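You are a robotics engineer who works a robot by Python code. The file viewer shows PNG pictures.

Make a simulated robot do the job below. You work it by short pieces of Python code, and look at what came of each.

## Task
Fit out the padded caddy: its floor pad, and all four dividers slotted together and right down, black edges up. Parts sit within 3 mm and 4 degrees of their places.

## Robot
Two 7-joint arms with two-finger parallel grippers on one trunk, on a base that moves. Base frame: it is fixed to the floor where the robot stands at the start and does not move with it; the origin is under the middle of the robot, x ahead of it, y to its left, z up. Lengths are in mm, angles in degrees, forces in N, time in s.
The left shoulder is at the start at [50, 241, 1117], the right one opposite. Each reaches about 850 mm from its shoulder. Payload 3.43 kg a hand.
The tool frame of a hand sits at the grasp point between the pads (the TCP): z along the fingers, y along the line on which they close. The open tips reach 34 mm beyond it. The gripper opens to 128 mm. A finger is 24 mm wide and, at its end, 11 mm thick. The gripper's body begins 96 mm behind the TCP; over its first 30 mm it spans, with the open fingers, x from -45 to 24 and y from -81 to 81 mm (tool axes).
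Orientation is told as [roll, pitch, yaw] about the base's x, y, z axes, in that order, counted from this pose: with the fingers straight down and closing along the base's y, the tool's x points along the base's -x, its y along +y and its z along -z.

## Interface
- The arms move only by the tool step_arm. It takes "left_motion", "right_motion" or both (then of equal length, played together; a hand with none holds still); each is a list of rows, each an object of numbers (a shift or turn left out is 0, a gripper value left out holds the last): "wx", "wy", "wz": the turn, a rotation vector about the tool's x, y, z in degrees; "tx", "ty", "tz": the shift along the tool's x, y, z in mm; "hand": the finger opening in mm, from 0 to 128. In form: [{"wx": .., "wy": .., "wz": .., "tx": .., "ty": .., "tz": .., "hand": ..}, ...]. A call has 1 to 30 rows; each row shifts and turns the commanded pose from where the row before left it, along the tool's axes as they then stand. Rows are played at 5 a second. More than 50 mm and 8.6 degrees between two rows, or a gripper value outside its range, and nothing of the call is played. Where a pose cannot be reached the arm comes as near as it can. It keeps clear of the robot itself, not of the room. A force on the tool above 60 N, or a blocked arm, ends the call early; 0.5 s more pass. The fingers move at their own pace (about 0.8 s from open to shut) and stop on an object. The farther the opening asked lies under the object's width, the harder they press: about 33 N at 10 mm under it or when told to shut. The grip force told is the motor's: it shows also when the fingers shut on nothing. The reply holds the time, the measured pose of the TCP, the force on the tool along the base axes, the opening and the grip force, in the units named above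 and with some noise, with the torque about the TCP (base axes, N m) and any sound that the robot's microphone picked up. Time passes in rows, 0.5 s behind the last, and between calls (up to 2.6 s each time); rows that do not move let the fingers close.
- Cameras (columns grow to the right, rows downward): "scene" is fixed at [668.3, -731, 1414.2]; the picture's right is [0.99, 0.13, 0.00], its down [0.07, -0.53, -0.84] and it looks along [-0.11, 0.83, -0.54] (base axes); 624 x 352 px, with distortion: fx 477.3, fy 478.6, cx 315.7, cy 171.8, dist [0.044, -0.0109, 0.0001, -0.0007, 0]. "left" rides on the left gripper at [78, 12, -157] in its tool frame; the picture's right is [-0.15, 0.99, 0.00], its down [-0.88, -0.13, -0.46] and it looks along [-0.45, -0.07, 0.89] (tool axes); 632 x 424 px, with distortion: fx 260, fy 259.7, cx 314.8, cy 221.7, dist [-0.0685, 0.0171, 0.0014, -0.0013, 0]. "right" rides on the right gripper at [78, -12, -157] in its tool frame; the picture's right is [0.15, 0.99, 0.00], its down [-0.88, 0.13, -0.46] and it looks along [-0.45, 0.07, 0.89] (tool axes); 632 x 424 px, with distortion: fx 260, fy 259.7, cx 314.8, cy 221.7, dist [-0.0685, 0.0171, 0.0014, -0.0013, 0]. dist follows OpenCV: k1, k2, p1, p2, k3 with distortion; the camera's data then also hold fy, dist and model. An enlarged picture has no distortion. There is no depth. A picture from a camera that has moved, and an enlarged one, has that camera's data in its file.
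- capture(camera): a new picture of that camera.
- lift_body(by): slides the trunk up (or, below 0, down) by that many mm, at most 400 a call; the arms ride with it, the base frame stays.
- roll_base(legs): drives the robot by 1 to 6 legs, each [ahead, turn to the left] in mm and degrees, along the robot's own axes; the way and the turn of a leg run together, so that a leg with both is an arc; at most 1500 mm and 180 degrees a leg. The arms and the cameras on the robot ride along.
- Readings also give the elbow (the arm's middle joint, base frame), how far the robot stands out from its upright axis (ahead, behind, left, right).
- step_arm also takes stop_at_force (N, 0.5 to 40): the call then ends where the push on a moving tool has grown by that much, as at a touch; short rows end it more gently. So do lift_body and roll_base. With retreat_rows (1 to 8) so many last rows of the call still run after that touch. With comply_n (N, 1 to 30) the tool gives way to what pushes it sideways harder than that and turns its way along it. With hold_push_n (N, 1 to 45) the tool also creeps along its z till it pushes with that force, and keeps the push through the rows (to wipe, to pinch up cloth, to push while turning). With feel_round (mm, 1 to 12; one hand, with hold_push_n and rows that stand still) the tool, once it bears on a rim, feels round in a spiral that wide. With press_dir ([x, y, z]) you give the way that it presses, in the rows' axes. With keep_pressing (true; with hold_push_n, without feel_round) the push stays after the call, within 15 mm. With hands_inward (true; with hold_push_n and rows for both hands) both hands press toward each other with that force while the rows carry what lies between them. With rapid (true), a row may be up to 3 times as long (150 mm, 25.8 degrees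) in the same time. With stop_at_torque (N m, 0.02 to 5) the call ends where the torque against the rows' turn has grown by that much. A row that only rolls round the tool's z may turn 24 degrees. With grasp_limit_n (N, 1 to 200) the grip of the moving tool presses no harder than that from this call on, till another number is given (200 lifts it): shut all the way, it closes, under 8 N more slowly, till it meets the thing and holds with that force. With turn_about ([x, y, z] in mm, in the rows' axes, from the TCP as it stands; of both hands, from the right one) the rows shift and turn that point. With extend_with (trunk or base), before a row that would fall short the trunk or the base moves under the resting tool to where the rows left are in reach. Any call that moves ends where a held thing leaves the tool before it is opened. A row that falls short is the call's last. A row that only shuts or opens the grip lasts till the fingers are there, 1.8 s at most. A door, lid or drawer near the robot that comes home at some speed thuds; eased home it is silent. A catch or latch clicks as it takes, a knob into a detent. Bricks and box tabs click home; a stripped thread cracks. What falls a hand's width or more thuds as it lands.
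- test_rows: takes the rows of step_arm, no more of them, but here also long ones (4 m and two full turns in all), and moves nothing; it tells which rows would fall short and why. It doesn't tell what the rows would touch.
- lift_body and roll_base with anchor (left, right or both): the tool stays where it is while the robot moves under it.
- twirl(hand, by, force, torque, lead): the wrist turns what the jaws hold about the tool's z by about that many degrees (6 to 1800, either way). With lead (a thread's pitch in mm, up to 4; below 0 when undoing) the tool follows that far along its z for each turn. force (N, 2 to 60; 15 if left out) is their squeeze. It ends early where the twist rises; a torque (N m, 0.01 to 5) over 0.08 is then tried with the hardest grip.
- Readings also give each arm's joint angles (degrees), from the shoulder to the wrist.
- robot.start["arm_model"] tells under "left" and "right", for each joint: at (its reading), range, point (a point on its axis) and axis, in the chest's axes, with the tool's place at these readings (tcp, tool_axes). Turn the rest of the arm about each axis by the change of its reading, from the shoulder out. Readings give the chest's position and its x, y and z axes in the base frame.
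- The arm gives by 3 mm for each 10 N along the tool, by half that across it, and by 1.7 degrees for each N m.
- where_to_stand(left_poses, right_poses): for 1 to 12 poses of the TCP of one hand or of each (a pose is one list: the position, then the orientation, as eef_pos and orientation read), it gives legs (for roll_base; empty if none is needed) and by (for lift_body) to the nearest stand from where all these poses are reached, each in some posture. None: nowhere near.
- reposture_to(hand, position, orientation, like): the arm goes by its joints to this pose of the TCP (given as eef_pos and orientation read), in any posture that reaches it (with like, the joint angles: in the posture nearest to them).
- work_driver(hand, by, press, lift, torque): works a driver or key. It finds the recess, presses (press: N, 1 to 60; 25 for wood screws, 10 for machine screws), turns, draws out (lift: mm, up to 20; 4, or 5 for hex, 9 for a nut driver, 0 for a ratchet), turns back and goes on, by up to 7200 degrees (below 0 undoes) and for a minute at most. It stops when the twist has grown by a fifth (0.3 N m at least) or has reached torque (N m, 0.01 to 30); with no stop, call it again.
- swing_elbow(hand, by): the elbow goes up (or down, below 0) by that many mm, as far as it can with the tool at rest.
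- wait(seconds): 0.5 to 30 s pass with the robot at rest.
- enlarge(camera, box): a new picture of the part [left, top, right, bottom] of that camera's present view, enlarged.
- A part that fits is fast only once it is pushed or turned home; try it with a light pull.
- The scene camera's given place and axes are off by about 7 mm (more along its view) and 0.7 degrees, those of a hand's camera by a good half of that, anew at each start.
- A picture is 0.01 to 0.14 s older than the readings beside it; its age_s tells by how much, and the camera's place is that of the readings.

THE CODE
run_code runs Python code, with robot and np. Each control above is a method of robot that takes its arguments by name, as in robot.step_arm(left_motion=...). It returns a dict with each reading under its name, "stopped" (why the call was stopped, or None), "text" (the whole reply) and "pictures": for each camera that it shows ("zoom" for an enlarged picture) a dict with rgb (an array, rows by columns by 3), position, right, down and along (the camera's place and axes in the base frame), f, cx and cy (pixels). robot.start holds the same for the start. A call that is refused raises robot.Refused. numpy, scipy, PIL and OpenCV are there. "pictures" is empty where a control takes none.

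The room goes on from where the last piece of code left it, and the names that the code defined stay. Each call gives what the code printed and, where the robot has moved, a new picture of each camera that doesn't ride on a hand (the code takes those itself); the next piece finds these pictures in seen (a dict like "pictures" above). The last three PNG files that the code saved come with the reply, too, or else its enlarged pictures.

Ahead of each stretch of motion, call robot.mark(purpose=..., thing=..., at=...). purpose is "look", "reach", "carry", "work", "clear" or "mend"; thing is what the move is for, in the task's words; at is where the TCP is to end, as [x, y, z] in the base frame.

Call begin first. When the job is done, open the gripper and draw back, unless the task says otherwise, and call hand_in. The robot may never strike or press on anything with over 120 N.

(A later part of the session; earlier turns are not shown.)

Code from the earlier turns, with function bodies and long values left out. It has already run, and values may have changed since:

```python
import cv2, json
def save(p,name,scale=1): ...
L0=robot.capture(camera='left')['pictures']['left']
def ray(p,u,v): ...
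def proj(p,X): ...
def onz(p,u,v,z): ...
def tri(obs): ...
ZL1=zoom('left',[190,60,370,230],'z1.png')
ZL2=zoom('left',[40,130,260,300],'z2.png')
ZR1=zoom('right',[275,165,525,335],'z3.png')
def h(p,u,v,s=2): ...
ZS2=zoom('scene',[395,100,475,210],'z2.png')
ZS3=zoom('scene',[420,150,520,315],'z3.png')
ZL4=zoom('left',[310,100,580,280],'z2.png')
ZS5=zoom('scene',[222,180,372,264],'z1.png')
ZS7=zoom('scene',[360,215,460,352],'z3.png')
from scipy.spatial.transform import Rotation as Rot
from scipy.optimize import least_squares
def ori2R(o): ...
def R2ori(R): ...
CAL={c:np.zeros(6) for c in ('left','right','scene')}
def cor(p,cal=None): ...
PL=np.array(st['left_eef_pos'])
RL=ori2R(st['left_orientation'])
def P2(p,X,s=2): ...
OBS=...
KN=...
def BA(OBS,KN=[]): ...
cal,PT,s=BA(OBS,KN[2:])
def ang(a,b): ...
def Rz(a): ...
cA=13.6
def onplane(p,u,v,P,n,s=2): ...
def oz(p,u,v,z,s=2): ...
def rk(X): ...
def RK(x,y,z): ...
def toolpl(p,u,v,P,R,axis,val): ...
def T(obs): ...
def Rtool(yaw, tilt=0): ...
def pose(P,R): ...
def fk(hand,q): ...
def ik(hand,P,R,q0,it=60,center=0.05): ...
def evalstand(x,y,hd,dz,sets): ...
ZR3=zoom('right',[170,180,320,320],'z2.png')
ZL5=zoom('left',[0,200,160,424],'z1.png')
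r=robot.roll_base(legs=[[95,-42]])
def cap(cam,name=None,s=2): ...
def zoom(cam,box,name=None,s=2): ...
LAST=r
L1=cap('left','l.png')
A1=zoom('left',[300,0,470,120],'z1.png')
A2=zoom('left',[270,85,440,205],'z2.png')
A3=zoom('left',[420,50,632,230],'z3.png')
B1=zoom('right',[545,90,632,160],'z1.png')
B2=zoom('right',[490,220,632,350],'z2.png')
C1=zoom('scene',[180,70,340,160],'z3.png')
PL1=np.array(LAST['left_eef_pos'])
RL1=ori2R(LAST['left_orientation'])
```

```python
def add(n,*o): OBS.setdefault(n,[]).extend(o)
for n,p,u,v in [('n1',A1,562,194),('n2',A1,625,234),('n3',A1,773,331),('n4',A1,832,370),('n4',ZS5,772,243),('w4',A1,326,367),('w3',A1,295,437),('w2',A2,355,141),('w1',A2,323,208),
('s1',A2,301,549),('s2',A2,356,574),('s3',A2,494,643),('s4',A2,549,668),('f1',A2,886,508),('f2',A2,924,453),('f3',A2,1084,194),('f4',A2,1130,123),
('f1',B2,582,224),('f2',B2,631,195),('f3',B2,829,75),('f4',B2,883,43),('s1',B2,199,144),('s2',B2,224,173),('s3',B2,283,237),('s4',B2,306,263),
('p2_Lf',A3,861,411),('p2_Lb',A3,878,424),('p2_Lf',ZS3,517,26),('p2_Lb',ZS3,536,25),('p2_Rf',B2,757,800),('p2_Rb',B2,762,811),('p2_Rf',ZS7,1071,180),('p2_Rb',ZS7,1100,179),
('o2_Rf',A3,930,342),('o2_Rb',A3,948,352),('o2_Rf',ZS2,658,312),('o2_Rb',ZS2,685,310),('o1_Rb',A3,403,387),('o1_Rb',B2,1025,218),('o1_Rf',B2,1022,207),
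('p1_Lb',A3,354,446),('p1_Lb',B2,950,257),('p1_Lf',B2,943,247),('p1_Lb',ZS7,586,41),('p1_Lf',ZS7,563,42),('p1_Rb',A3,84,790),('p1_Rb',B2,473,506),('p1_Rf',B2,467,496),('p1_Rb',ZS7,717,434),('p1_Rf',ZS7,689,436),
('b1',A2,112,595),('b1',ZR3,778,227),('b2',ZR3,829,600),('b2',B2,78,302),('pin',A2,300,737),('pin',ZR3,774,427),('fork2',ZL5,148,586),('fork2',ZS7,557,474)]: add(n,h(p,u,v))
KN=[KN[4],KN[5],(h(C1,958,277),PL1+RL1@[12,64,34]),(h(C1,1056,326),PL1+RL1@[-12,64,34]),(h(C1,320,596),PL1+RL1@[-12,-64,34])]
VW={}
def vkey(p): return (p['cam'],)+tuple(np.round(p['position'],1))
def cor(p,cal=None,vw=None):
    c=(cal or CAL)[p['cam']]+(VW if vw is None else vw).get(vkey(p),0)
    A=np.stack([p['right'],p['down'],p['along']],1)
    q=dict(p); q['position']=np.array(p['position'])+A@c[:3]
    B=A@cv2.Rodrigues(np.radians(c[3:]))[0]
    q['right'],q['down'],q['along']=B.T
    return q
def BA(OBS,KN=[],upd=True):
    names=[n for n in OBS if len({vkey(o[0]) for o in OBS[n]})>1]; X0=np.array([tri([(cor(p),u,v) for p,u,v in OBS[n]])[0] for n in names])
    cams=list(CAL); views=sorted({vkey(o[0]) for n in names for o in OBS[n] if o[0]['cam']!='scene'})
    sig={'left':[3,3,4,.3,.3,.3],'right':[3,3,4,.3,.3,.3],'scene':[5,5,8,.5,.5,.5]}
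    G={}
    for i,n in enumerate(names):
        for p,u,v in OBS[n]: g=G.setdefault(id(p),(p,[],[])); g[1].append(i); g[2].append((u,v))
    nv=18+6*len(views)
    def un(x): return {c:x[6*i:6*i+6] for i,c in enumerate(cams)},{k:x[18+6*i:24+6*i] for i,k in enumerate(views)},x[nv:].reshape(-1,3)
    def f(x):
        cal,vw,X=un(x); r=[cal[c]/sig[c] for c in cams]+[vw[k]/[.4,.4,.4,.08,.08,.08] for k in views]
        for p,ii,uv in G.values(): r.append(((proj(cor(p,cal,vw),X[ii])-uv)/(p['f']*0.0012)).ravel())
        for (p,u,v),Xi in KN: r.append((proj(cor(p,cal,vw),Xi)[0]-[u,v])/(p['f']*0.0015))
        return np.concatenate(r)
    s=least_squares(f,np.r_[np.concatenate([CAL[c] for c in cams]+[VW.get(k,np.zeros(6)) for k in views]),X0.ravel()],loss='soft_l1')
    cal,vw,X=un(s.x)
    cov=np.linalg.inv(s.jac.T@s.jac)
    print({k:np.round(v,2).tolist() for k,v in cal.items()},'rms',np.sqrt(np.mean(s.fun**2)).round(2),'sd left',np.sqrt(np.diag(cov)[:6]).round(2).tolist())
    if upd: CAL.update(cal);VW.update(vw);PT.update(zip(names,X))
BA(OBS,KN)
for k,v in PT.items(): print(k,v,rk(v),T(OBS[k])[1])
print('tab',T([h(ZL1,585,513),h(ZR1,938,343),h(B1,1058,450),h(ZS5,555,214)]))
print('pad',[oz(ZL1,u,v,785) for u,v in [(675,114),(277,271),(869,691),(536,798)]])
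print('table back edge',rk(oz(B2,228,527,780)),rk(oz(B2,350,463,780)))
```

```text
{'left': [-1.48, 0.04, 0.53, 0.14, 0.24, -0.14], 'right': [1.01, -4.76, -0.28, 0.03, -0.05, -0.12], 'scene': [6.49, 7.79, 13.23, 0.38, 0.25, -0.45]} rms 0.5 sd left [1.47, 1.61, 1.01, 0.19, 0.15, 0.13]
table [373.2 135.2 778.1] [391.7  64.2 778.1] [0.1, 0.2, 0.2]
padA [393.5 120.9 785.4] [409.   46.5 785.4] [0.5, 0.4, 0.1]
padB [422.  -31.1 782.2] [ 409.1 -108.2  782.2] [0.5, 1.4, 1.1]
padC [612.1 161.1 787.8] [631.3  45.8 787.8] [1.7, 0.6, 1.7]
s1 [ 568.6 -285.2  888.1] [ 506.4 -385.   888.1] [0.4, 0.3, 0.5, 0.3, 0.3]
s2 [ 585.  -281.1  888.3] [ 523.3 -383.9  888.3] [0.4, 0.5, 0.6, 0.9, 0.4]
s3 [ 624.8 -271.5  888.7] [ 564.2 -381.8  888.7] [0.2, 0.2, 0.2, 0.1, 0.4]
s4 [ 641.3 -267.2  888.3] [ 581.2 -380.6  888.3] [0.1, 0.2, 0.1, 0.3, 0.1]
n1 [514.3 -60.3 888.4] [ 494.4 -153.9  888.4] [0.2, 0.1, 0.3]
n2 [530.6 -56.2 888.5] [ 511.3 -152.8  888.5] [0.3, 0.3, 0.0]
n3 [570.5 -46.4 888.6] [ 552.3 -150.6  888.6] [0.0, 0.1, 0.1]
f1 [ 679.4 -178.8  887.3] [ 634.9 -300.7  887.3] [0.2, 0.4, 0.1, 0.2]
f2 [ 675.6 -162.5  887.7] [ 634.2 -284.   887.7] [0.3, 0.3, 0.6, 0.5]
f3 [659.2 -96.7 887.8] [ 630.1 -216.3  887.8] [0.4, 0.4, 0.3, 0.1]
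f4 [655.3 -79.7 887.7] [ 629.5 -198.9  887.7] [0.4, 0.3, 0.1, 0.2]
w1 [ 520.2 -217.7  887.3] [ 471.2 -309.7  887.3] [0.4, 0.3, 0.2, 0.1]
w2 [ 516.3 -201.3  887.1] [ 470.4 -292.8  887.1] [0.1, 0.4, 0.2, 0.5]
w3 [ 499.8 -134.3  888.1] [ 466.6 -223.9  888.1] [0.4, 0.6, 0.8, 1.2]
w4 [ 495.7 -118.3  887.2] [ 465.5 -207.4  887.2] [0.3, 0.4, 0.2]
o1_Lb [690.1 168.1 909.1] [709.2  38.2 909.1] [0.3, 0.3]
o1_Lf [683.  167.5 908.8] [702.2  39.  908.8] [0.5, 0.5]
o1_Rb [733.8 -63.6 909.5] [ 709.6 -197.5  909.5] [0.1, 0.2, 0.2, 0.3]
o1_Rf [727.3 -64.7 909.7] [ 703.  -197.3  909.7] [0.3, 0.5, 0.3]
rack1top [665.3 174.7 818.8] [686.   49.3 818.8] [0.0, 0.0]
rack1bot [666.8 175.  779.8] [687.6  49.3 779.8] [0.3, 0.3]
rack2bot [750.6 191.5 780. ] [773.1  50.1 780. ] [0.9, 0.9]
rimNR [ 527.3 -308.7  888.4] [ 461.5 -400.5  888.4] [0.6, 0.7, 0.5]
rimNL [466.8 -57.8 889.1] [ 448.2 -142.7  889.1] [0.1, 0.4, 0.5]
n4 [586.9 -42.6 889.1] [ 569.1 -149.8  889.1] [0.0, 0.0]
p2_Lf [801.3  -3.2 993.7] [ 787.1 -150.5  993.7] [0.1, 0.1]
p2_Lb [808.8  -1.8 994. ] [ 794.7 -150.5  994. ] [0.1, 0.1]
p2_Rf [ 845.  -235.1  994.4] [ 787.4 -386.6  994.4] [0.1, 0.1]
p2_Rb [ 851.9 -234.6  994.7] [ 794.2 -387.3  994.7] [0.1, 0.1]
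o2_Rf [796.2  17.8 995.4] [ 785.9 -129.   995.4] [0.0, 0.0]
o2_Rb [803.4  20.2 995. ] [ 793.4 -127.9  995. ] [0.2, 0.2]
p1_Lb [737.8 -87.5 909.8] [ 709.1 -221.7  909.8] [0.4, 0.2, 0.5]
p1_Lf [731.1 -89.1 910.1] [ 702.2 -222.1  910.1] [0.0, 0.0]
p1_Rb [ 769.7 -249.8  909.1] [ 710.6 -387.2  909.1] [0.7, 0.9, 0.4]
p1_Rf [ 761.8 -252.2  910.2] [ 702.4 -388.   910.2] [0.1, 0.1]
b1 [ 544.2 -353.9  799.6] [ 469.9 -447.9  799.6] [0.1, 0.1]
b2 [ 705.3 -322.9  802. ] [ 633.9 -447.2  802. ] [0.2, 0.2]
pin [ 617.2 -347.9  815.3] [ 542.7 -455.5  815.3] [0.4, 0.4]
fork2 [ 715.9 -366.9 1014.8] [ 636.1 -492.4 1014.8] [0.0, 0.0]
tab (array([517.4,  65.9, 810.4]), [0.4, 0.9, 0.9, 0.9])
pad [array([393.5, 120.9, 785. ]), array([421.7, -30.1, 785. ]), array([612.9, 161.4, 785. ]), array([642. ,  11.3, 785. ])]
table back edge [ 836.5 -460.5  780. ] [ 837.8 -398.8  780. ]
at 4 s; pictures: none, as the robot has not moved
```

```python
from scipy.interpolate import BSpline
CMD={'P':np.array(LAST['left_eef_pos'],float),'R':ori2R(LAST['left_orientation']),'yaw':-41.8,'tilt':0.,'w':128.}
def rows_from(poses):
    P,R=CMD['P'].copy(),CMD['R'].copy(); rows=[]
    for Pn,Rn,w in poses:
        t=R.T@(Pn-P); a=np.degrees(Rot.from_matrix(R.T@Rn).as_rotvec())
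        row=dict(tx=t[0],ty=t[1],tz=t[2],wx=a[0],wy=a[1],wz=a[2]); row={k:round(float(v),4) for k,v in row.items()}
        if w is not None: row['hand']=float(w)
        rows.append(row); P,R=Pn,Rn
    return rows
def path(ctrl,w=None,wfrom=0.,vmax=42,amax=7.5,nmin=2):
    # ctrl: control points [x,y,z,yaw,tilt] after the present pose; smooth B-spline with eased ends
    C=np.array([list(CMD['P'])+[CMD['yaw'],CMD['tilt']]]+[list(c) for c in ctrl],float); n=len(C); k=min(2,n-1)
    sp=BSpline(np.r_[[0]*k,np.linspace(0,1,n-k+1),[1]*k],C,k); u=np.linspace(0,1,600); X=sp(u)
    d=np.diff(X,axis=0); s=np.r_[0,np.cumsum(np.maximum(np.linalg.norm(d[:,:3],axis=1)/vmax,np.linalg.norm(d[:,3:],axis=1)/amax)+1e-9)]
    N=nmin
    while True:
        wt=np.minimum(1,np.minimum(np.arange(1,N+1),np.arange(N,0,-1))/2.6)
        if wt.sum()>=s[-1]: break
        N+=1
    ss=np.cumsum(wt)/wt.sum(); Y=sp(np.interp(ss*s[-1],s,u))
    return [(y[:3],Rtool(y[3],y[4]),w if f>=wfrom else None) for y,f in zip(Y,ss)],C[-1]
def status(r):
    global LAST; LAST=r
    P=np.array(r['left_eef_pos']); 
    print('t',r['clock'],'stop',r['stopped'],'| pos',P,'rk',rk(P),'ori',r['left_orientation'],'| err',P-CMD['P'],'| F',r['left_contact_force'],'M',r['left_moment'],'w',r['left_width'],'g',r['left_grip_force'],'| q',r['left_joint angles'],'elb',rk(np.array(r['left_elbow'])),'chest z',r['chest position'][2])
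    known=('clock','left_','right_','trunk','robot x','stands','chest')
    ex=[l for l in r['text'].splitlines() if not l.startswith(known)]
    if ex: print('   >>',ex)
def play(poses,end,**kw):
    r=robot.step_arm(left_motion=rows_from(poses),**kw)
    if r['stopped'] is None: CMD.update(P=np.array(poses[-1][0]),R=poses[-1][1])
    else: CMD.update(P=np.array(r['left_eef_pos'],float),R=ori2R(r['left_orientation']))
    CMD.update(yaw=end[3],tilt=end[4]); status(r); return r
def go(ctrl,w=None,wfrom=0.,vmax=42,amax=7.5,nmin=2,tail=None,**kw):
    poses,end=path(ctrl,w,wfrom,vmax,amax,nmin)
    for t in (tail or []): poses.append((poses[-1][0],poses[-1][1],t))
    return play(poses,end,**kw)
def test(ctrl,show=False,**kw):
    poses,end=path(ctrl,**kw)
    if show:
        for P,R,w in poses: print('  ',rk(P),R2ori(R),w)
    print(len(poses),robot.test_rows(left_motion=rows_from(poses))['text'])
c=[[545,-60,1080,-5,0],[517.5,65.9,980,10.5,0],[517.5,65.9,870,10.5,0]]
test(c,True,w=36)
```

```text
[ 502.5 -336.1 1184.1] [  0.    0.  -39.3] 36
   [ 505.6 -310.4 1168.8] [  0.    0.  -34.4] 36
   [ 509.5 -277.  1148.8] [  0.   0. -28.] 36
   [ 513.1 -243.7 1128.6] [  0.    0.  -21.8] 36
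   [ 516.4 -210.6 1108.1] [  0.    0.  -15.8] 36
   [ 519.3 -177.7 1087.2] [  0.   0. -10.] 36
   [ 521.6 -145.1 1065.8] [ 0.   0.  -4.6] 36
   [ 522.8 -112.9 1043.5] [0.  0.  0.3] 36
   [ 522.4  -82.4 1019.2] [0.  0.  4.2] 36
   [521.6 -58.2 988.6] [0.  0.  7.2] 36
   [521.1 -42.2 953. ] [0.  0.  9.1] 36
   [520.9 -33.5 915. ] [ 0.   0.  10.1] 36
   [520.8 -30.7 885. ] [ 0.   0.  10.5] 36
   [520.8 -30.4 870. ] [ 0.   0.  10.5] 36
14 every row is in reach
at 4 s; pictures: scene
```

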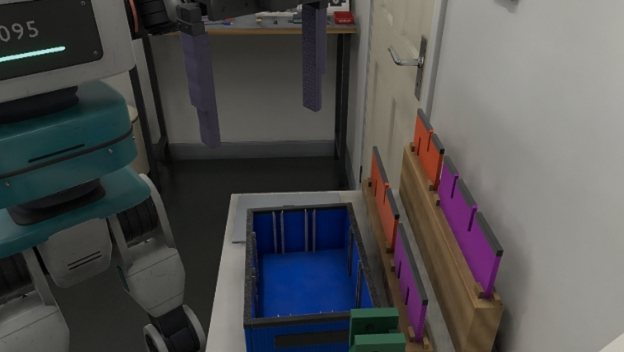

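```python
robot.mark(purpose='reach',thing='floor pad',at=[517.5,65.9,824])
go(c,w=36)
L2=cap('left','l.png')
D1=zoom('left',[235,100,395,260],'z1.png')
C2=zoom('scene',[150,0,400,230],'z2.png')
print(P2(cor(D1),[[517.4,65.9,810.4],[517.4,65.9,785]]))
```

```text
t 7.4 stop None | pos [519.4  66.7 868. ] rk [522.8 -30.  868. ] ori [0.2, 0.2, 10.4] | err [ 1.9  0.8 -2. ] | F [-0.9, 0.9, 1.2] M [0.01, 0.01, 0.01] w 36.1 g 0.1 | q [90.9, 95.3, -113.7, 137.8, -107.2, 75.0, -82.9] elb [ 540.4  256.5 1190.5] chest z 1197.0
   >> ["left joints allow a turn about the tool's z of: [90.0, -250.0]"]
[[628.5 485.7]
 [628.  438.7]]
at 7 s; pictures: scene, l.png, z1.png, z2.png
```

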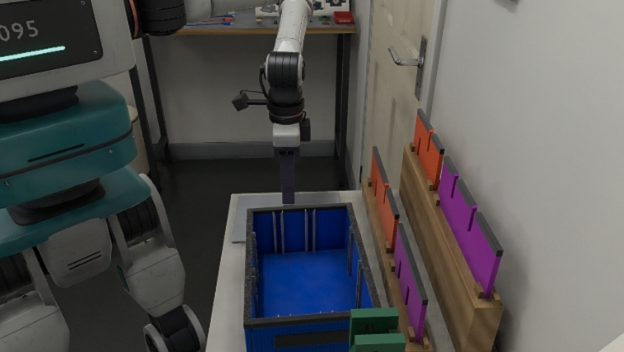

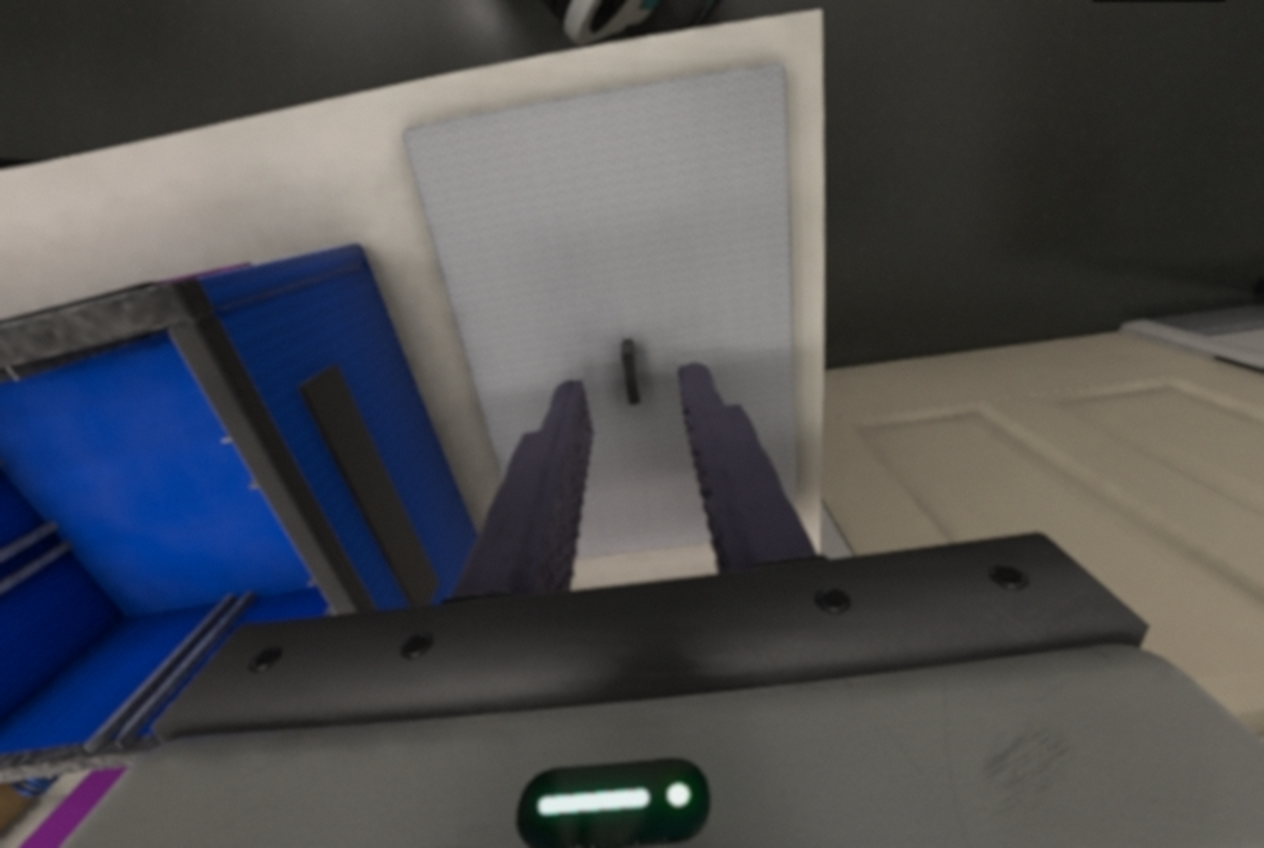

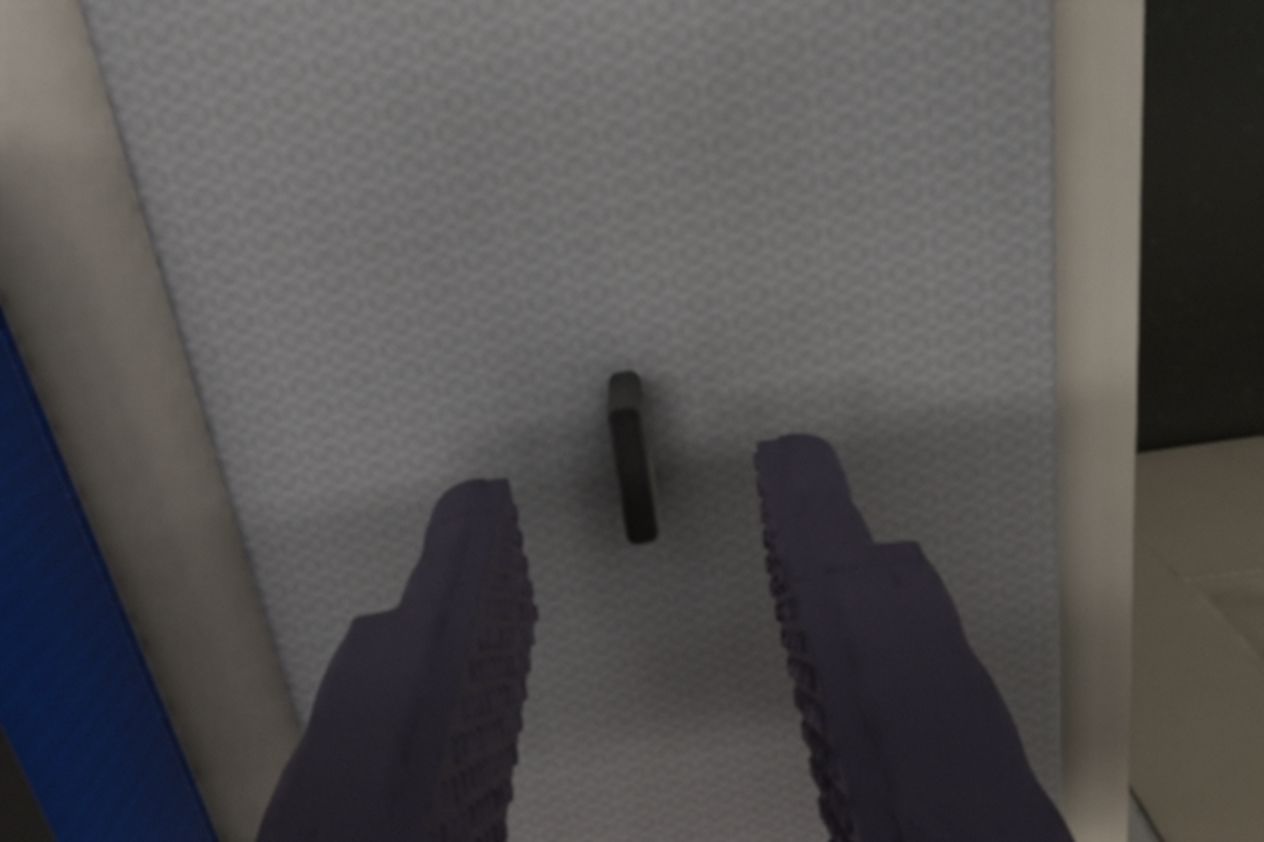

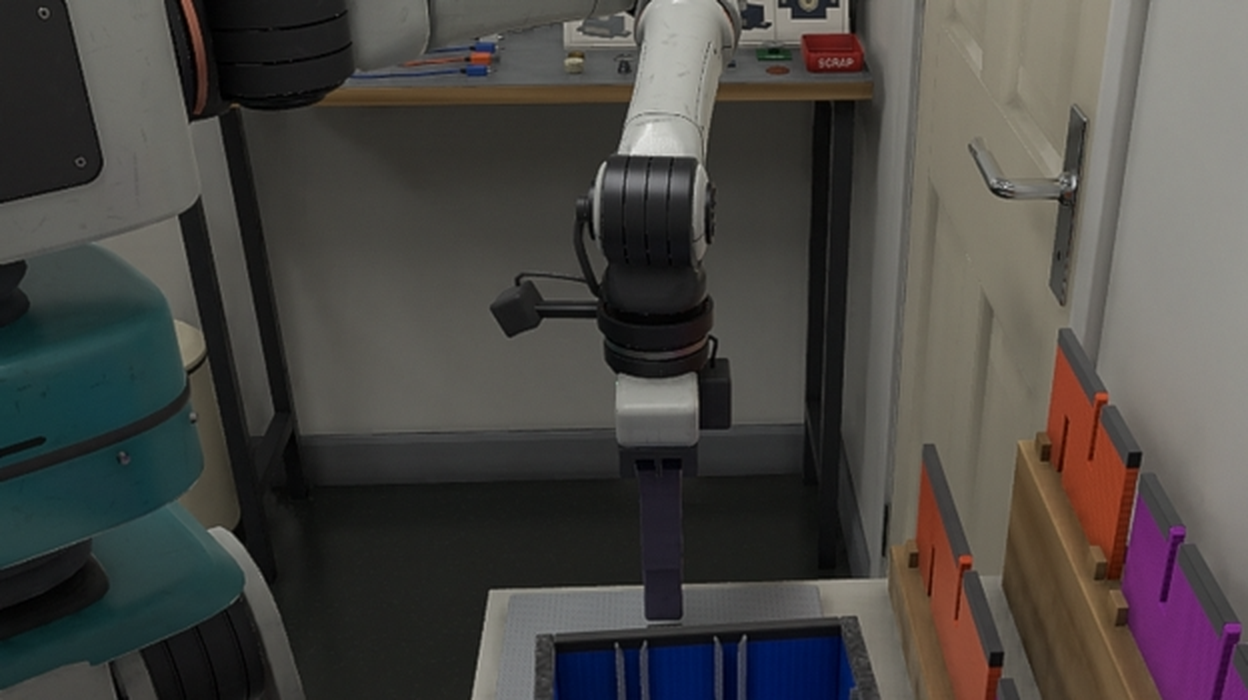

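```python
D2=zoom('left',[190,0,425,100],'z1.png')
D3=zoom('left',[0,170,200,390],'z2.png')
C3=zoom('scene',[260,170,320,215],'z3.png')
PL2=np.array(LAST['left_eef_pos']);RL2=ori2R(LAST['left_orientation'])
print(P2(cor(D1),[PL2+RL2@x for x in ([12,-18,34],[12,18,34])]))
for p in (D2,D3):
    print({k:np.round(P2(cor(p),v)[0]).tolist() for k,v in PT.items() if (0<P2(cor(p),v)[0]).all() and (P2(cor(p),v)[0]<[1264,842]).all()})
print(P2(cor(C3),[PL2+RL2@x for x in ([12,-22,34],[-12,-22,34])]))
```

```text
[[505.6 493. ]
 [742.1 461.2]]
{'table': [1180.0, 73.0], 'padA': [1073.0, 228.0], 'padB': [75.0, 405.0]}
{'n1': [527.0, 208.0], 'n2': [582.0, 294.0], 'n3': [696.0, 472.0], 'f1': [257.0, 794.0], 'f2': [317.0, 788.0], 'f3': [574.0, 751.0], 'f4': [643.0, 742.0], 'w3': [17.0, 109.0], 'w4': [115.0, 86.0], 'n4': [735.0, 536.0], 'b2': [102.0, 572.0]}
[[516.6 507.1]
 [702.6 503.6]]
at 7 s; pictures: z1.png, z2.png, z3.png
```

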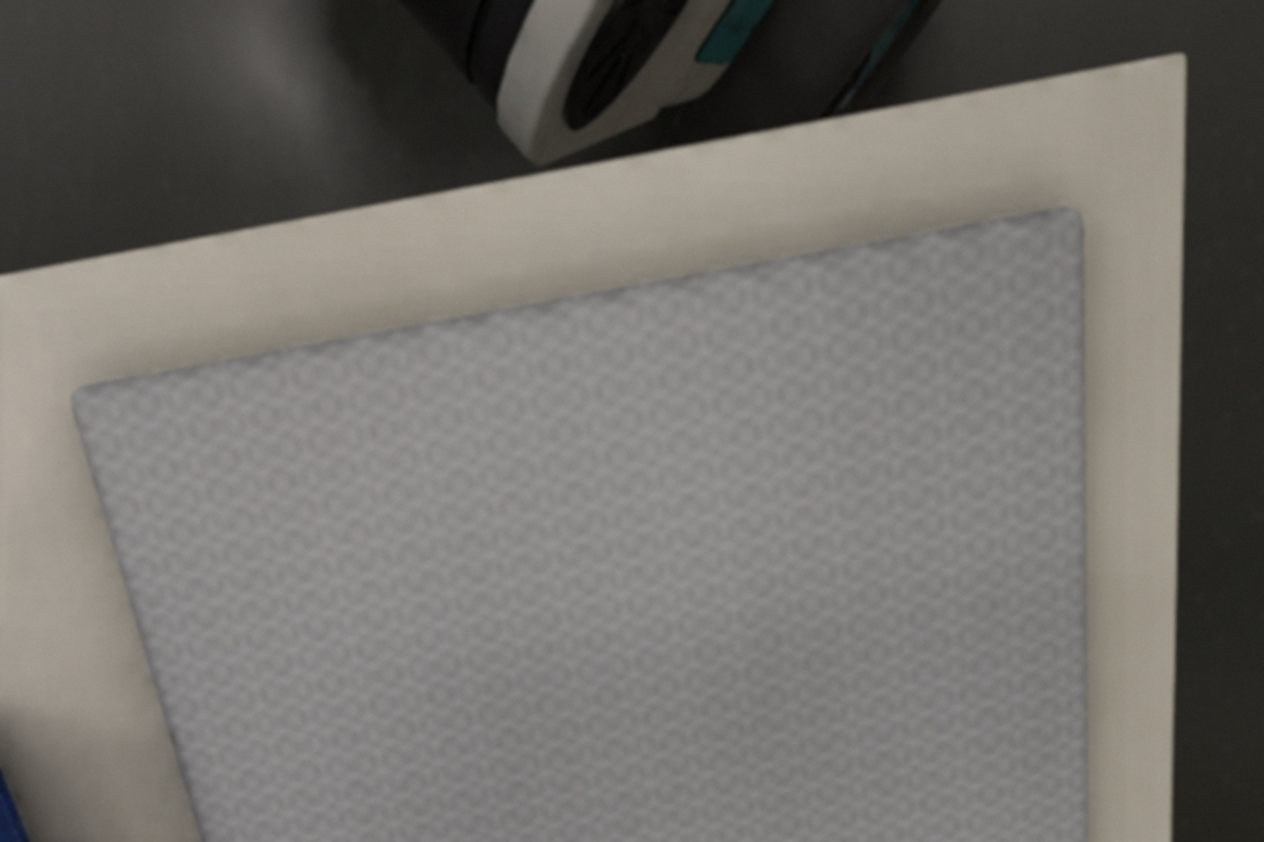

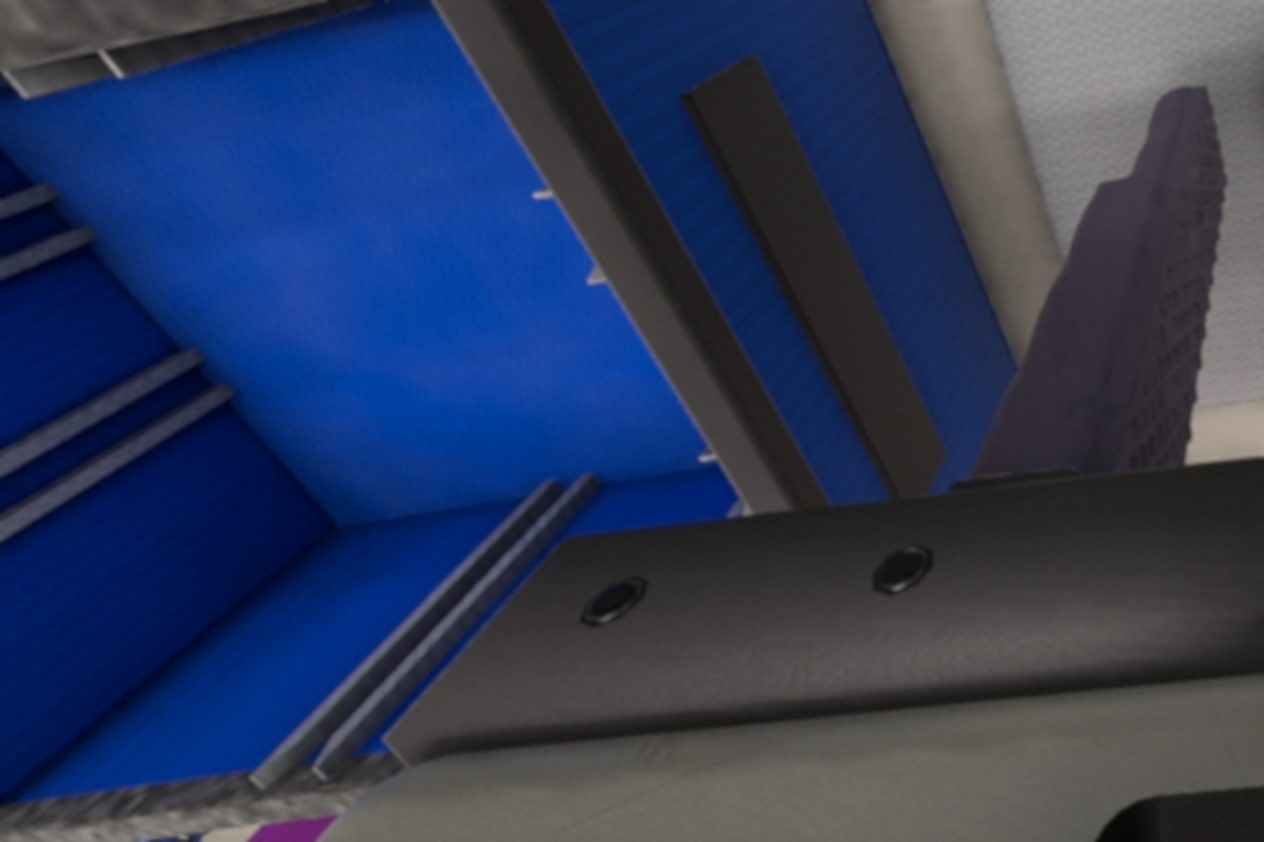

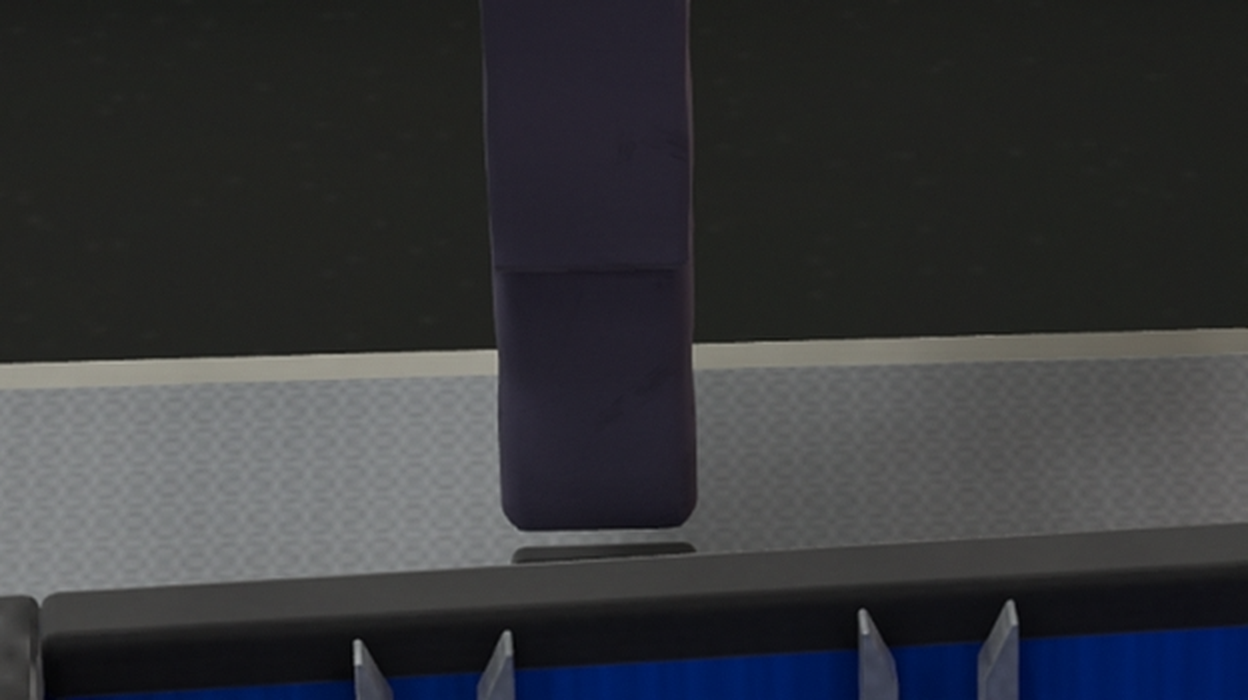

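```python
As=[];Ps=[]
for p,P,R in ((L0,PL,RL),(L1,PL1,RL1),(L2,PL2,RL2)):
    As.append(R.T@np.stack([p['right'],p['down'],p['along']],1));Ps.append(R.T@(p['position']-P))
print(Ps,[np.round(a[:,2],4).tolist() for a in As])
MA=Rot.from_matrix(As).mean().as_matrix(); MP=np.mean(Ps,0)
def intool(p):
    q=dict(p); q['position']=MP.copy(); q['right'],q['down'],q['along']=MA.T; return q
for n,p,u,v in [('table',D2,1185,54),('n1',D3,534,195),('n2',D3,587,283),('n3',D3,700,458),('w3',D3,24,96),('w4',D3,121,76),('f1',D3,262,786),('f2',D3,326,780),
 ('tab',D1,633,475),('tab',ZL1,585,513),('tab',ZR1,938,343),('tab',B1,1058,450),('tab',ZS5,555,214)]: add(n,h(p,u,v))
for k in ('padA','padB','padC','rimNR','rimNL'): OBS.pop(k)
KN=[(KN[0][0],PL+RL@[12,65,34]),(KN[1][0],PL+RL@[-12,65,34]),(KN[2][0],PL1+RL1@[12,65,34]),(KN[3][0],PL1+RL1@[-12,65,34]),(KN[4][0],PL1+RL1@[-12,-65,34]),
 (h(intool(D1),508,479),np.array([12,-19,34.])),(h(intool(D1),757,443),np.array([12,19,34.])),(h(intool(ZL4),393,367),np.array([12,65,34.])),(h(intool(ZL4),393,485),np.array([-12,65,34.])),(h(intool(ZL2),1057,346),np.array([12,-65,34.])),(h(intool(ZL2),1097,462),np.array([-12,-65,34.]))]
BA(OBS,KN)
for (p,u,v),X in KN: print((proj(cor(p),X)[0]-[u,v])*2,end=' ')
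print()
for k,v in PT.items(): print(k,v,rk(v),T(OBS[k])[1] if k in OBS else '')
print('pad',[rk(oz(ZL1,u,v,785)) for u,v in [(675,114),(277,271),(869,691),(536,798)]],[rk(oz(D2,u,v,785)) for u,v in [(1083,206),(70,389)]])
```

```text
[array([  77.7,   12.4, -157.9]), array([  79. ,   11.8, -156.9]), array([  80.6,   12. , -157.7])] [[-0.4507, -0.071, 0.8898], [-0.4512, -0.0682, 0.8898], [-0.4515, -0.0667, 0.8898]]
{'left': [-2.41, 1.5, 1.05, 0.21, 0.2, -0.06], 'right': [-0.8, -6.18, -0.62, -0.03, -0.04, -0.04], 'scene': [7.04, 7.86, 9.28, 0.32, 0.22, -0.28]} rms 0.6 sd left [0.5, 0.53, 0.52, 0.15, 0.12, 0.09]
[-2.1 -1.5] [-0.5  0.5] [-0.1 -1.6] [ 1.7 -0.1] [ 0.8 -0.5] [-2.5 -1.8] [-0.3 -0.6] [-0.2 -0.6] [-0.6  8.1] [ 2.8 -1.2] [1.2 7.4] 
table [372.7 134.6 777.8] [391.   63.7 777.8] [0.1, 0.5, 0.5, 0.1]
padA [393.5 120.9 785.4] [409.   46.5 785.4] 
padB [422.  -31.1 782.2] [ 409.1 -108.2  782.2] 
padC [612.1 161.1 787.8] [631.3  45.8 787.8] 
s1 [ 568.4 -286.7  886.8] [ 506.  -386.4  886.8] [0.3, 0.2, 0.4, 0.3, 0.3]
s2 [ 584.9 -282.5  887. ] [ 522.9 -385.3  887. ] [0.4, 0.3, 0.5, 0.8, 0.4]
s3 [ 624.8 -273.   887.3] [ 563.9 -383.3  887.3] [0.1, 0.2, 0.3, 0.0, 0.3]
s4 [ 641.4 -268.6  887. ] [ 581. -382.  887.] [0.1, 0.1, 0.3, 0.2, 0.0]
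n1 [514.1 -61.1 887.2] [ 494.1 -154.7  887.2] [0.1, 0.3, 0.4, 0.3]
n2 [530.6 -57.  887.7] [ 511.  -153.7  887.7] [0.2, 0.2, 0.1, 0.1]
n3 [570.2 -47.5 887.3] [ 551.8 -151.6  887.3] [0.2, 0.1, 0.3, 0.5]
f1 [ 679.6 -180.1  886.3] [ 634.9 -302.1  886.3] [0.0, 0.3, 0.2, 0.3, 0.1]
f2 [ 676.4 -163.5  886.3] [ 634.7 -285.2  886.3] [0.2, 0.3, 0.6, 0.5, 0.3]
f3 [659.5 -97.7 886.6] [ 630.3 -217.4  886.6] [0.4, 0.3, 0.3, 0.2]
f4 [655.7 -80.7 886.4] [ 629.7 -200.   886.4] [0.2, 0.2, 0.1, 0.1]
w1 [ 519.9 -219.   886.2] [ 470.8 -310.9  886.2] [0.3, 0.3, 0.3, 0.2]
w2 [ 516.  -202.5  886. ] [ 470. -294.  886.] [0.0, 0.4, 0.4, 0.6]
w3 [ 499.5 -135.3  887.1] [ 466.1 -224.9  887.1] [0.3, 0.4, 0.8, 1.2, 0.2]
w4 [ 495.7 -119.2  886.4] [ 465.3 -208.4  886.4] [0.2, 0.2, 0.1, 0.1]
o1_Lb [690.7 167.3 907.9] [709.7  37.4 907.9] [0.4, 0.4]
o1_Lf [683.5 166.7 907.6] [702.5  38.1 907.6] [0.3, 0.3]
o1_Rb [734.3 -64.7 908.2] [ 709.9 -198.7  908.2] [0.4, 0.2, 0.3, 0.3]
o1_Rf [727.7 -65.7 908.5] [ 703.2 -198.5  908.5] [0.2, 0.4, 0.4]
rack1top [665.6 174.  817.3] [686.3  48.6 817.3] [0.0, 0.0]
rack1bot [667.1 174.3 778.1] [687.8  48.7 778.1] [0.3, 0.3]
rack2bot [751.2 190.8 778. ] [773.5  49.4 778. ] [0.8, 0.8]
rimNR [ 527.3 -308.7  888.4] [ 461.5 -400.5  888.4] 
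rimNL [466.8 -57.8 889.1] [ 448.2 -142.7  889.1] 
n4 [587.  -43.5 888.2] [ 569.  -150.7  888.2] [0.1, 0.1]
p2_Lf [802.5  -4.  992.5] [ 788.1 -151.6  992.5] [0.2, 0.2]
p2_Lb [810.   -2.6 992.7] [ 795.7 -151.6  992.7] [0.2, 0.2]
p2_Rf [ 846.4 -236.6  993.2] [ 788.4 -388.3  993.2] [0.1, 0.1]
p2_Rb [ 853.3 -236.1  993.5] [ 795.3 -389.   993.5] [0.1, 0.1]
o2_Rf [797.4  17.  994.2] [ 786.9 -129.9  994.2] [0.1, 0.1]
o2_Rb [804.7  19.5 993.7] [ 794.5 -128.9  993.7] [0.3, 0.3]
p1_Lb [738.4 -88.6 908.5] [ 709.5 -222.9  908.5] [0.5, 0.2, 0.5]
p1_Lf [731.8 -90.3 908.8] [ 702.7 -223.3  908.8] [0.0, 0.0]
p1_Rb [ 770.3 -251.5  907.7] [ 710.9 -388.9  907.7] [0.7, 0.9, 0.3]
p1_Rf [ 762.5 -253.8  908.9] [ 702.8 -389.7  908.9] [0.1, 0.1]
b1 [ 543.9 -355.4  798.3] [ 469.2 -449.4  798.3] [0.1, 0.1]
b2 [ 706.1 -324.6  800. ] [ 634.3 -448.9  800. ] [0.1, 0.1]
pin [ 617.  -349.5  814. ] [ 542.2 -457.   814. ] [0.4, 0.4]
fork2 [ 716.2 -368.4 1013.4] [ 636.2 -493.8 1013.4] [0.2, 0.2]
tab [517.3  65.2 809.8] [520.4 -31.  809.8] [0.2, 0.5, 0.6, 0.5, 0.7]
pad [array([408.6,  46.1, 785. ]), array([ 408.4, -107.5,  785. ]), array([631.6,  45.4, 785. ]), array([ 632.3, -107.3,  785. ])] [array([408. ,  46.8, 785. ]), array([ 408.4, -108.7,  785. ])]
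at 7 s; pictures: none, as the robot has not moved
```

```python
MP=np.array([78,12,-157.2])
def tcp(p):
    R=np.stack([p['right'],p['down'],p['along']],1)@MA.T
    R=Rot.from_matrix(R).as_matrix()
    return np.array(p['position'])-R@MP,R
for p in (L0,L1,L2,D1,D2): P,R=tcp(p); print(P,np.round(R2ori(R),2).tolist())
for (p,u,v),X in KN[5:]: p['position']=MP.copy()
BA(OBS,KN)
for k in ('table','tab','s1','s4','n1','n4','w1','w4','f1','f4'): print(k,PT[k],rk(PT[k]),T(OBS[k])[1])
print('pad',[rk(oz(ZL1,u,v,784)) for u,v in [(675,114),(277,271),(869,691),(536,798)]],[rk(oz(D2,u,v,784)) for u,v in [(1083,206),(70,389)]])
```

```text
[ 496.2  151.2 1111.9] [0.01, 0.02, 0.07]
[ 555.7 -250.3 1191.4] [0.13, 0.09, -41.81]
[516.8  66.6 868.5] [0.25, 0.19, 10.55]
[516.8  66.6 868.5] [0.25, 0.19, 10.55]
[516.8  66.6 868.5] [0.25, 0.19, 10.55]
{'left': [-2.45, 0.65, 0.61, 0.21, 0.21, -0.1], 'right': [-0.56, -6.28, -0.9, 0.0, -0.05, -0.06], 'scene': [7.44, 7.85, 9.82, 0.33, 0.16, -0.23]} rms 0.6 sd left [0.5, 0.57, 0.47, 0.16, 0.13, 0.09]
table [371.9 134.6 778. ] [390.3  63.9 778. ] [0.1, 0.4, 0.4, 0.1]
tab [516.5  65.3 809.9] [519.7 -30.8 809.9] [0.1, 0.4, 0.6, 0.5, 0.7]
s1 [ 567.9 -286.4  886.9] [ 505.5 -386.   886.9] [0.3, 0.2, 0.4, 0.3, 0.3]
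s4 [ 640.8 -268.4  887. ] [ 580.5 -381.7  887. ] [0.1, 0.1, 0.3, 0.2, 0.1]
n1 [513.4 -61.  887.3] [ 493.4 -154.4  887.3] [0.1, 0.3, 0.4, 0.3]
n4 [586.3 -43.2 888.2] [ 568.4 -150.4  888.2] [0.0, 0.0]
w1 [ 519.3 -218.8  886.3] [ 470.2 -310.6  886.3] [0.3, 0.3, 0.3, 0.2]
w4 [ 495.1 -119.   886.5] [ 464.7 -208.1  886.5] [0.2, 0.3, 0.1, 0.1]
f1 [ 679.  -179.9  886.3] [ 634.3 -301.7  886.3] [0.0, 0.3, 0.2, 0.3, 0.1]
f4 [655.1 -80.5 886.4] [ 629.1 -199.6  886.4] [0.2, 0.2, 0.1, 0.2]
pad [array([407.8,  46.2, 784. ]), array([ 407.7, -107.7,  784. ]), array([631.2,  45.7, 784. ]), array([ 632. , -107.3,  784. ])] [array([407. ,  47.3, 784. ]), array([ 407.5, -108.9,  784. ])]
at 7 s; pictures: none, as the robot has not moved
```

```python
def sync(k=0.8):
    p=cap('left'); P,R=tcp(p)
    print('settled',P,np.round(R2ori(R),2).tolist(),'vs cmd',P-CMD['P'])
    CMD['P']=CMD['P']+k*(P-CMD['P'])
    CMD['R']=CMD['R']@Rot.from_rotvec(k*Rot.from_matrix(CMD['R'].T@R).as_rotvec()).as_matrix()
    return p
sync()
go([[516.5,65.3,824,10.55,0]],vmax=20,tail=[None,0,0])
L3=cap('left','l.png');print(tcp(L3)[0])
```

```text
settled [516.8  66.6 868.5] [0.25, 0.19, 10.55] vs cmd [-0.7  0.7 -1.5]
t 9.5 stop None | pos [515.4  62.9 824.1] rk [518.2 -33.  824.1] ori [-0.3, -0.3, 10.6] | err [-1.1 -2.4  0.1] | F [-0.8, -0.3, 0.6] M [0.04, 0.02, -0.03] w 4.8 g 32.7 | q [84.9, 90.9, -118.3, 134.5, -115.1, 66.5, -78.8] elb [ 553.8  237.1 1185.1] chest z 1197.0
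   >> ["left joints allow a turn about the tool's z of: [90.0, -250.0]"]
[515.7  63.7 824.7]
at 10 s; pictures: scene, l.png
```

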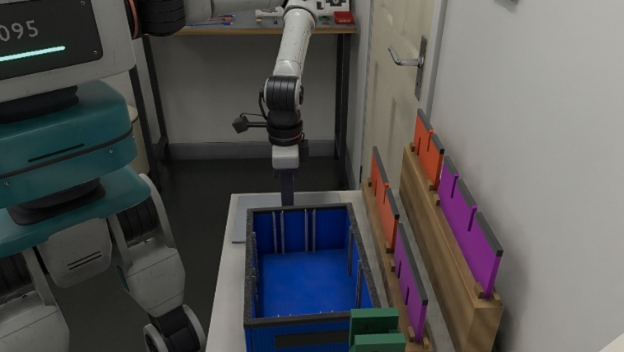

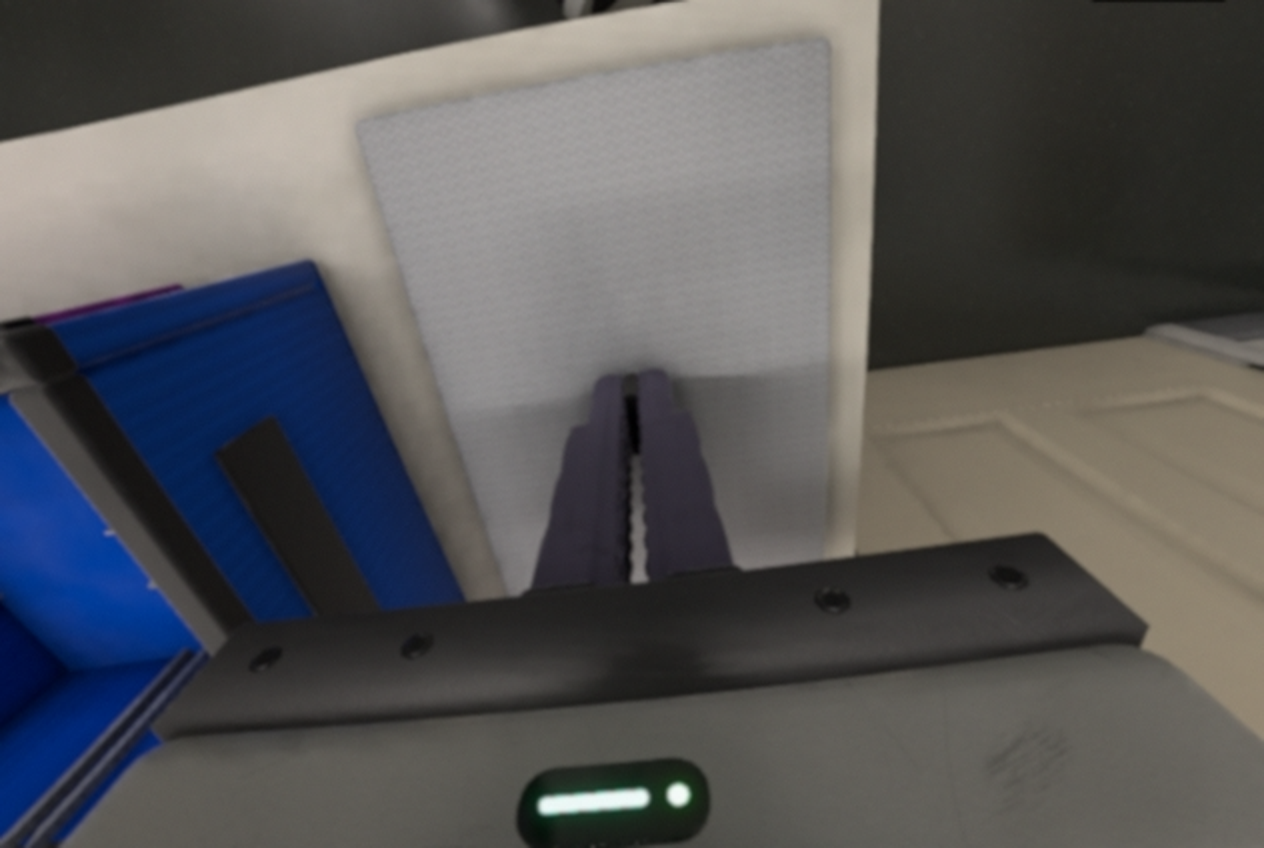

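```python
def caddyfit():
    global cA,CC
    a=[ang(PT['s%d'%i],PT['n%d'%i])-90 for i in (1,2,3,4)]+[ang(PT['w%d'%i],PT['f%d'%i]) for i in (1,2,3,4)]
    cA=float(np.mean(a)); Q={k:Rz(cA).T@PT[k] for k in PT}
    m=lambda c,i:np.mean([Q[c+str(j)][i] for j in (1,2,3,4)])
    c0=np.array([(m('w',0)-5+m('f',0))/2,(m('s',1)+m('n',1))/2,0]); CC=Rz(cA)@c0
    print('angle',round(cA,2),'centre',CC,'w..f',m('f',0)-m('w',0),'s..n',m('n',1)-m('s',1))
    print('long ch',[np.mean([Q[c+str(j)][0] for c in 'sn' for j in js])-c0[0] for js in ((1,2),(3,4))],'short ch',[np.mean([Q[c+str(j)][1] for c in 'wf' for j in js])-c0[1] for js in ((1,2),(3,4))])
def cd(X): return Rz(cA).T@(np.array(X)-CC)
def CD(x,y,z): return CC+Rz(cA)@np.array([x,y,z],float)
caddyfit()
print('rail len',cd(oz(D3,101,51,886.5)),cd(oz(D3,121,76,886.5)))
print('floor',[cd(onplane(ZS5,u,v,PT['n2'],Rz(cA)[:,1])) for u,v in [(442,624),(458,623),(503,620),(519,619),(696,607),(713,606),(757,603),(774,602)]])
sync(0.5)
c=[[516.5,65.3,900,10.55,0],[516.5,65.3,985,12,0],[560,-70,995,75,0],[CC[0],CC[1],980,90+cA,0],[CC[0],CC[1],945,90+cA,0]]
test(c,True)
```

```text
angle 13.57 centre [ 587.7 -162.2    0. ] w..f 164.56634962636622 s..n 231.838947026241
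long ch [np.float64(-39.92784043313435), np.float64(18.09166732061692)] short ch [np.float64(-30.30441647070711), np.float64(55.195256695289885)]
rail len [-84.   63.7 886.5] [-79.8  63.7 886.5]
floor [array([-48.4, 115.9, 785.9]), array([-44.8, 115.9, 785.9]), array([-34.6, 115.9, 785.9]), array([-30.9, 115.9, 785.8]), array([  9.6, 115.9, 785.8]), array([ 13.5, 115.9, 785.7]), array([ 23.6, 115.9, 785.7]), array([ 27.5, 115.9, 785.7])]
settled [515.7  63.7 824.7] [-0.1, -0.16, 10.41] vs cmd [-0.8 -1.6  0.7]
   [519.3 -31.4 839.8] [ 0.   0.  10.6] None
   [519.4 -31.1 870.7] [ 0.   0.  10.6] None
   [519.6 -30.9 910.9] [ 0.   0.  10.9] None
   [519.8 -31.6 951. ] [ 0.   0.  11.8] None
   [521.6 -46.2 974. ] [ 0.   0.  18.7] None
   [523.6 -62.  982.4] [ 0.   0.  25.8] None
   [525.7 -77.9 986.9] [ 0.  0. 33.] None
   [527.7 -93.9 989.3] [ 0.   0.  40.2] None
   [ 529.7 -110.   990.6] [ 0.   0.  47.3] None
   [ 531.8 -126.5  991.4] [ 0.   0.  54.5] None
   [ 533.9 -143.6  991.9] [ 0.   0.  61.7] None
   [ 536.  -161.4  992. ] [ 0.   0.  68.9] None
   [ 538.3 -180.3  991.4] [ 0.  0. 76.] None
   [ 540.6 -200.6  989.9] [ 0.   0.  83.2] None
   [ 543.1 -223.3  986.9] [ 0.   0.  90.4] None
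   [ 545.6 -247.3  978.9] [ 0.   0.  97.5] None
   [ 547.5 -264.8  960.1] [  0.    0.  102.8] None
   [ 547.8 -267.5  945. ] [  0.    0.  103.6] None
18 every row is in reach
at 10 s; pictures: scene
```

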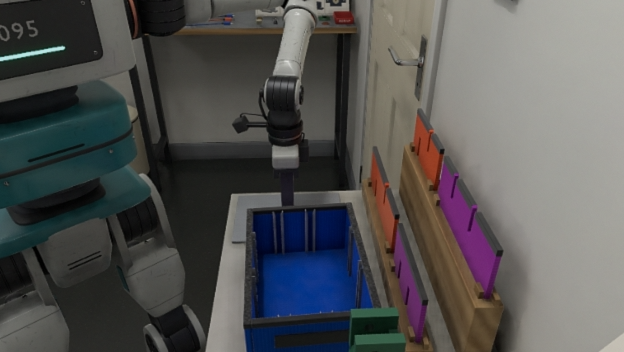

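```python
robot.mark(purpose='carry',thing='floor pad',at=[float(CC[0]),float(CC[1]),832])
go(c)
L4=cap('left','l.png');print(tcp(L4)[0],R2ori(tcp(L4)[1]).round(2).tolist())
E1=zoom('left',[150,0,450,200],'z1.png')
C4=zoom('scene',[225,180,400,345],'z2.png')
```

```text
t 13.8 stop None | pos [ 589.4 -161.6  946.4] rk [ 549.6 -267.3  946.4] ori [0.0, 0.5, 103.9] | err [1.7 0.6 1.4] | F [0.3, -0.7, -0.6] M [-0.02, 0.0, 0.0] w 4.8 g 32.7 | q [99.8, 49.6, -105.2, 103.4, -85.7, 80.5, 18.3] elb [ 607.2   25.3 1230. ] chest z 1196.6
   >> ["left joints allow a turn about the tool's z of: [190.0, -150.0]"]
[ 588.7 -160.3  946.2] [0.1, 0.61, 103.85]
at 14 s; pictures: scene, l.png, z1.png, z2.png
```

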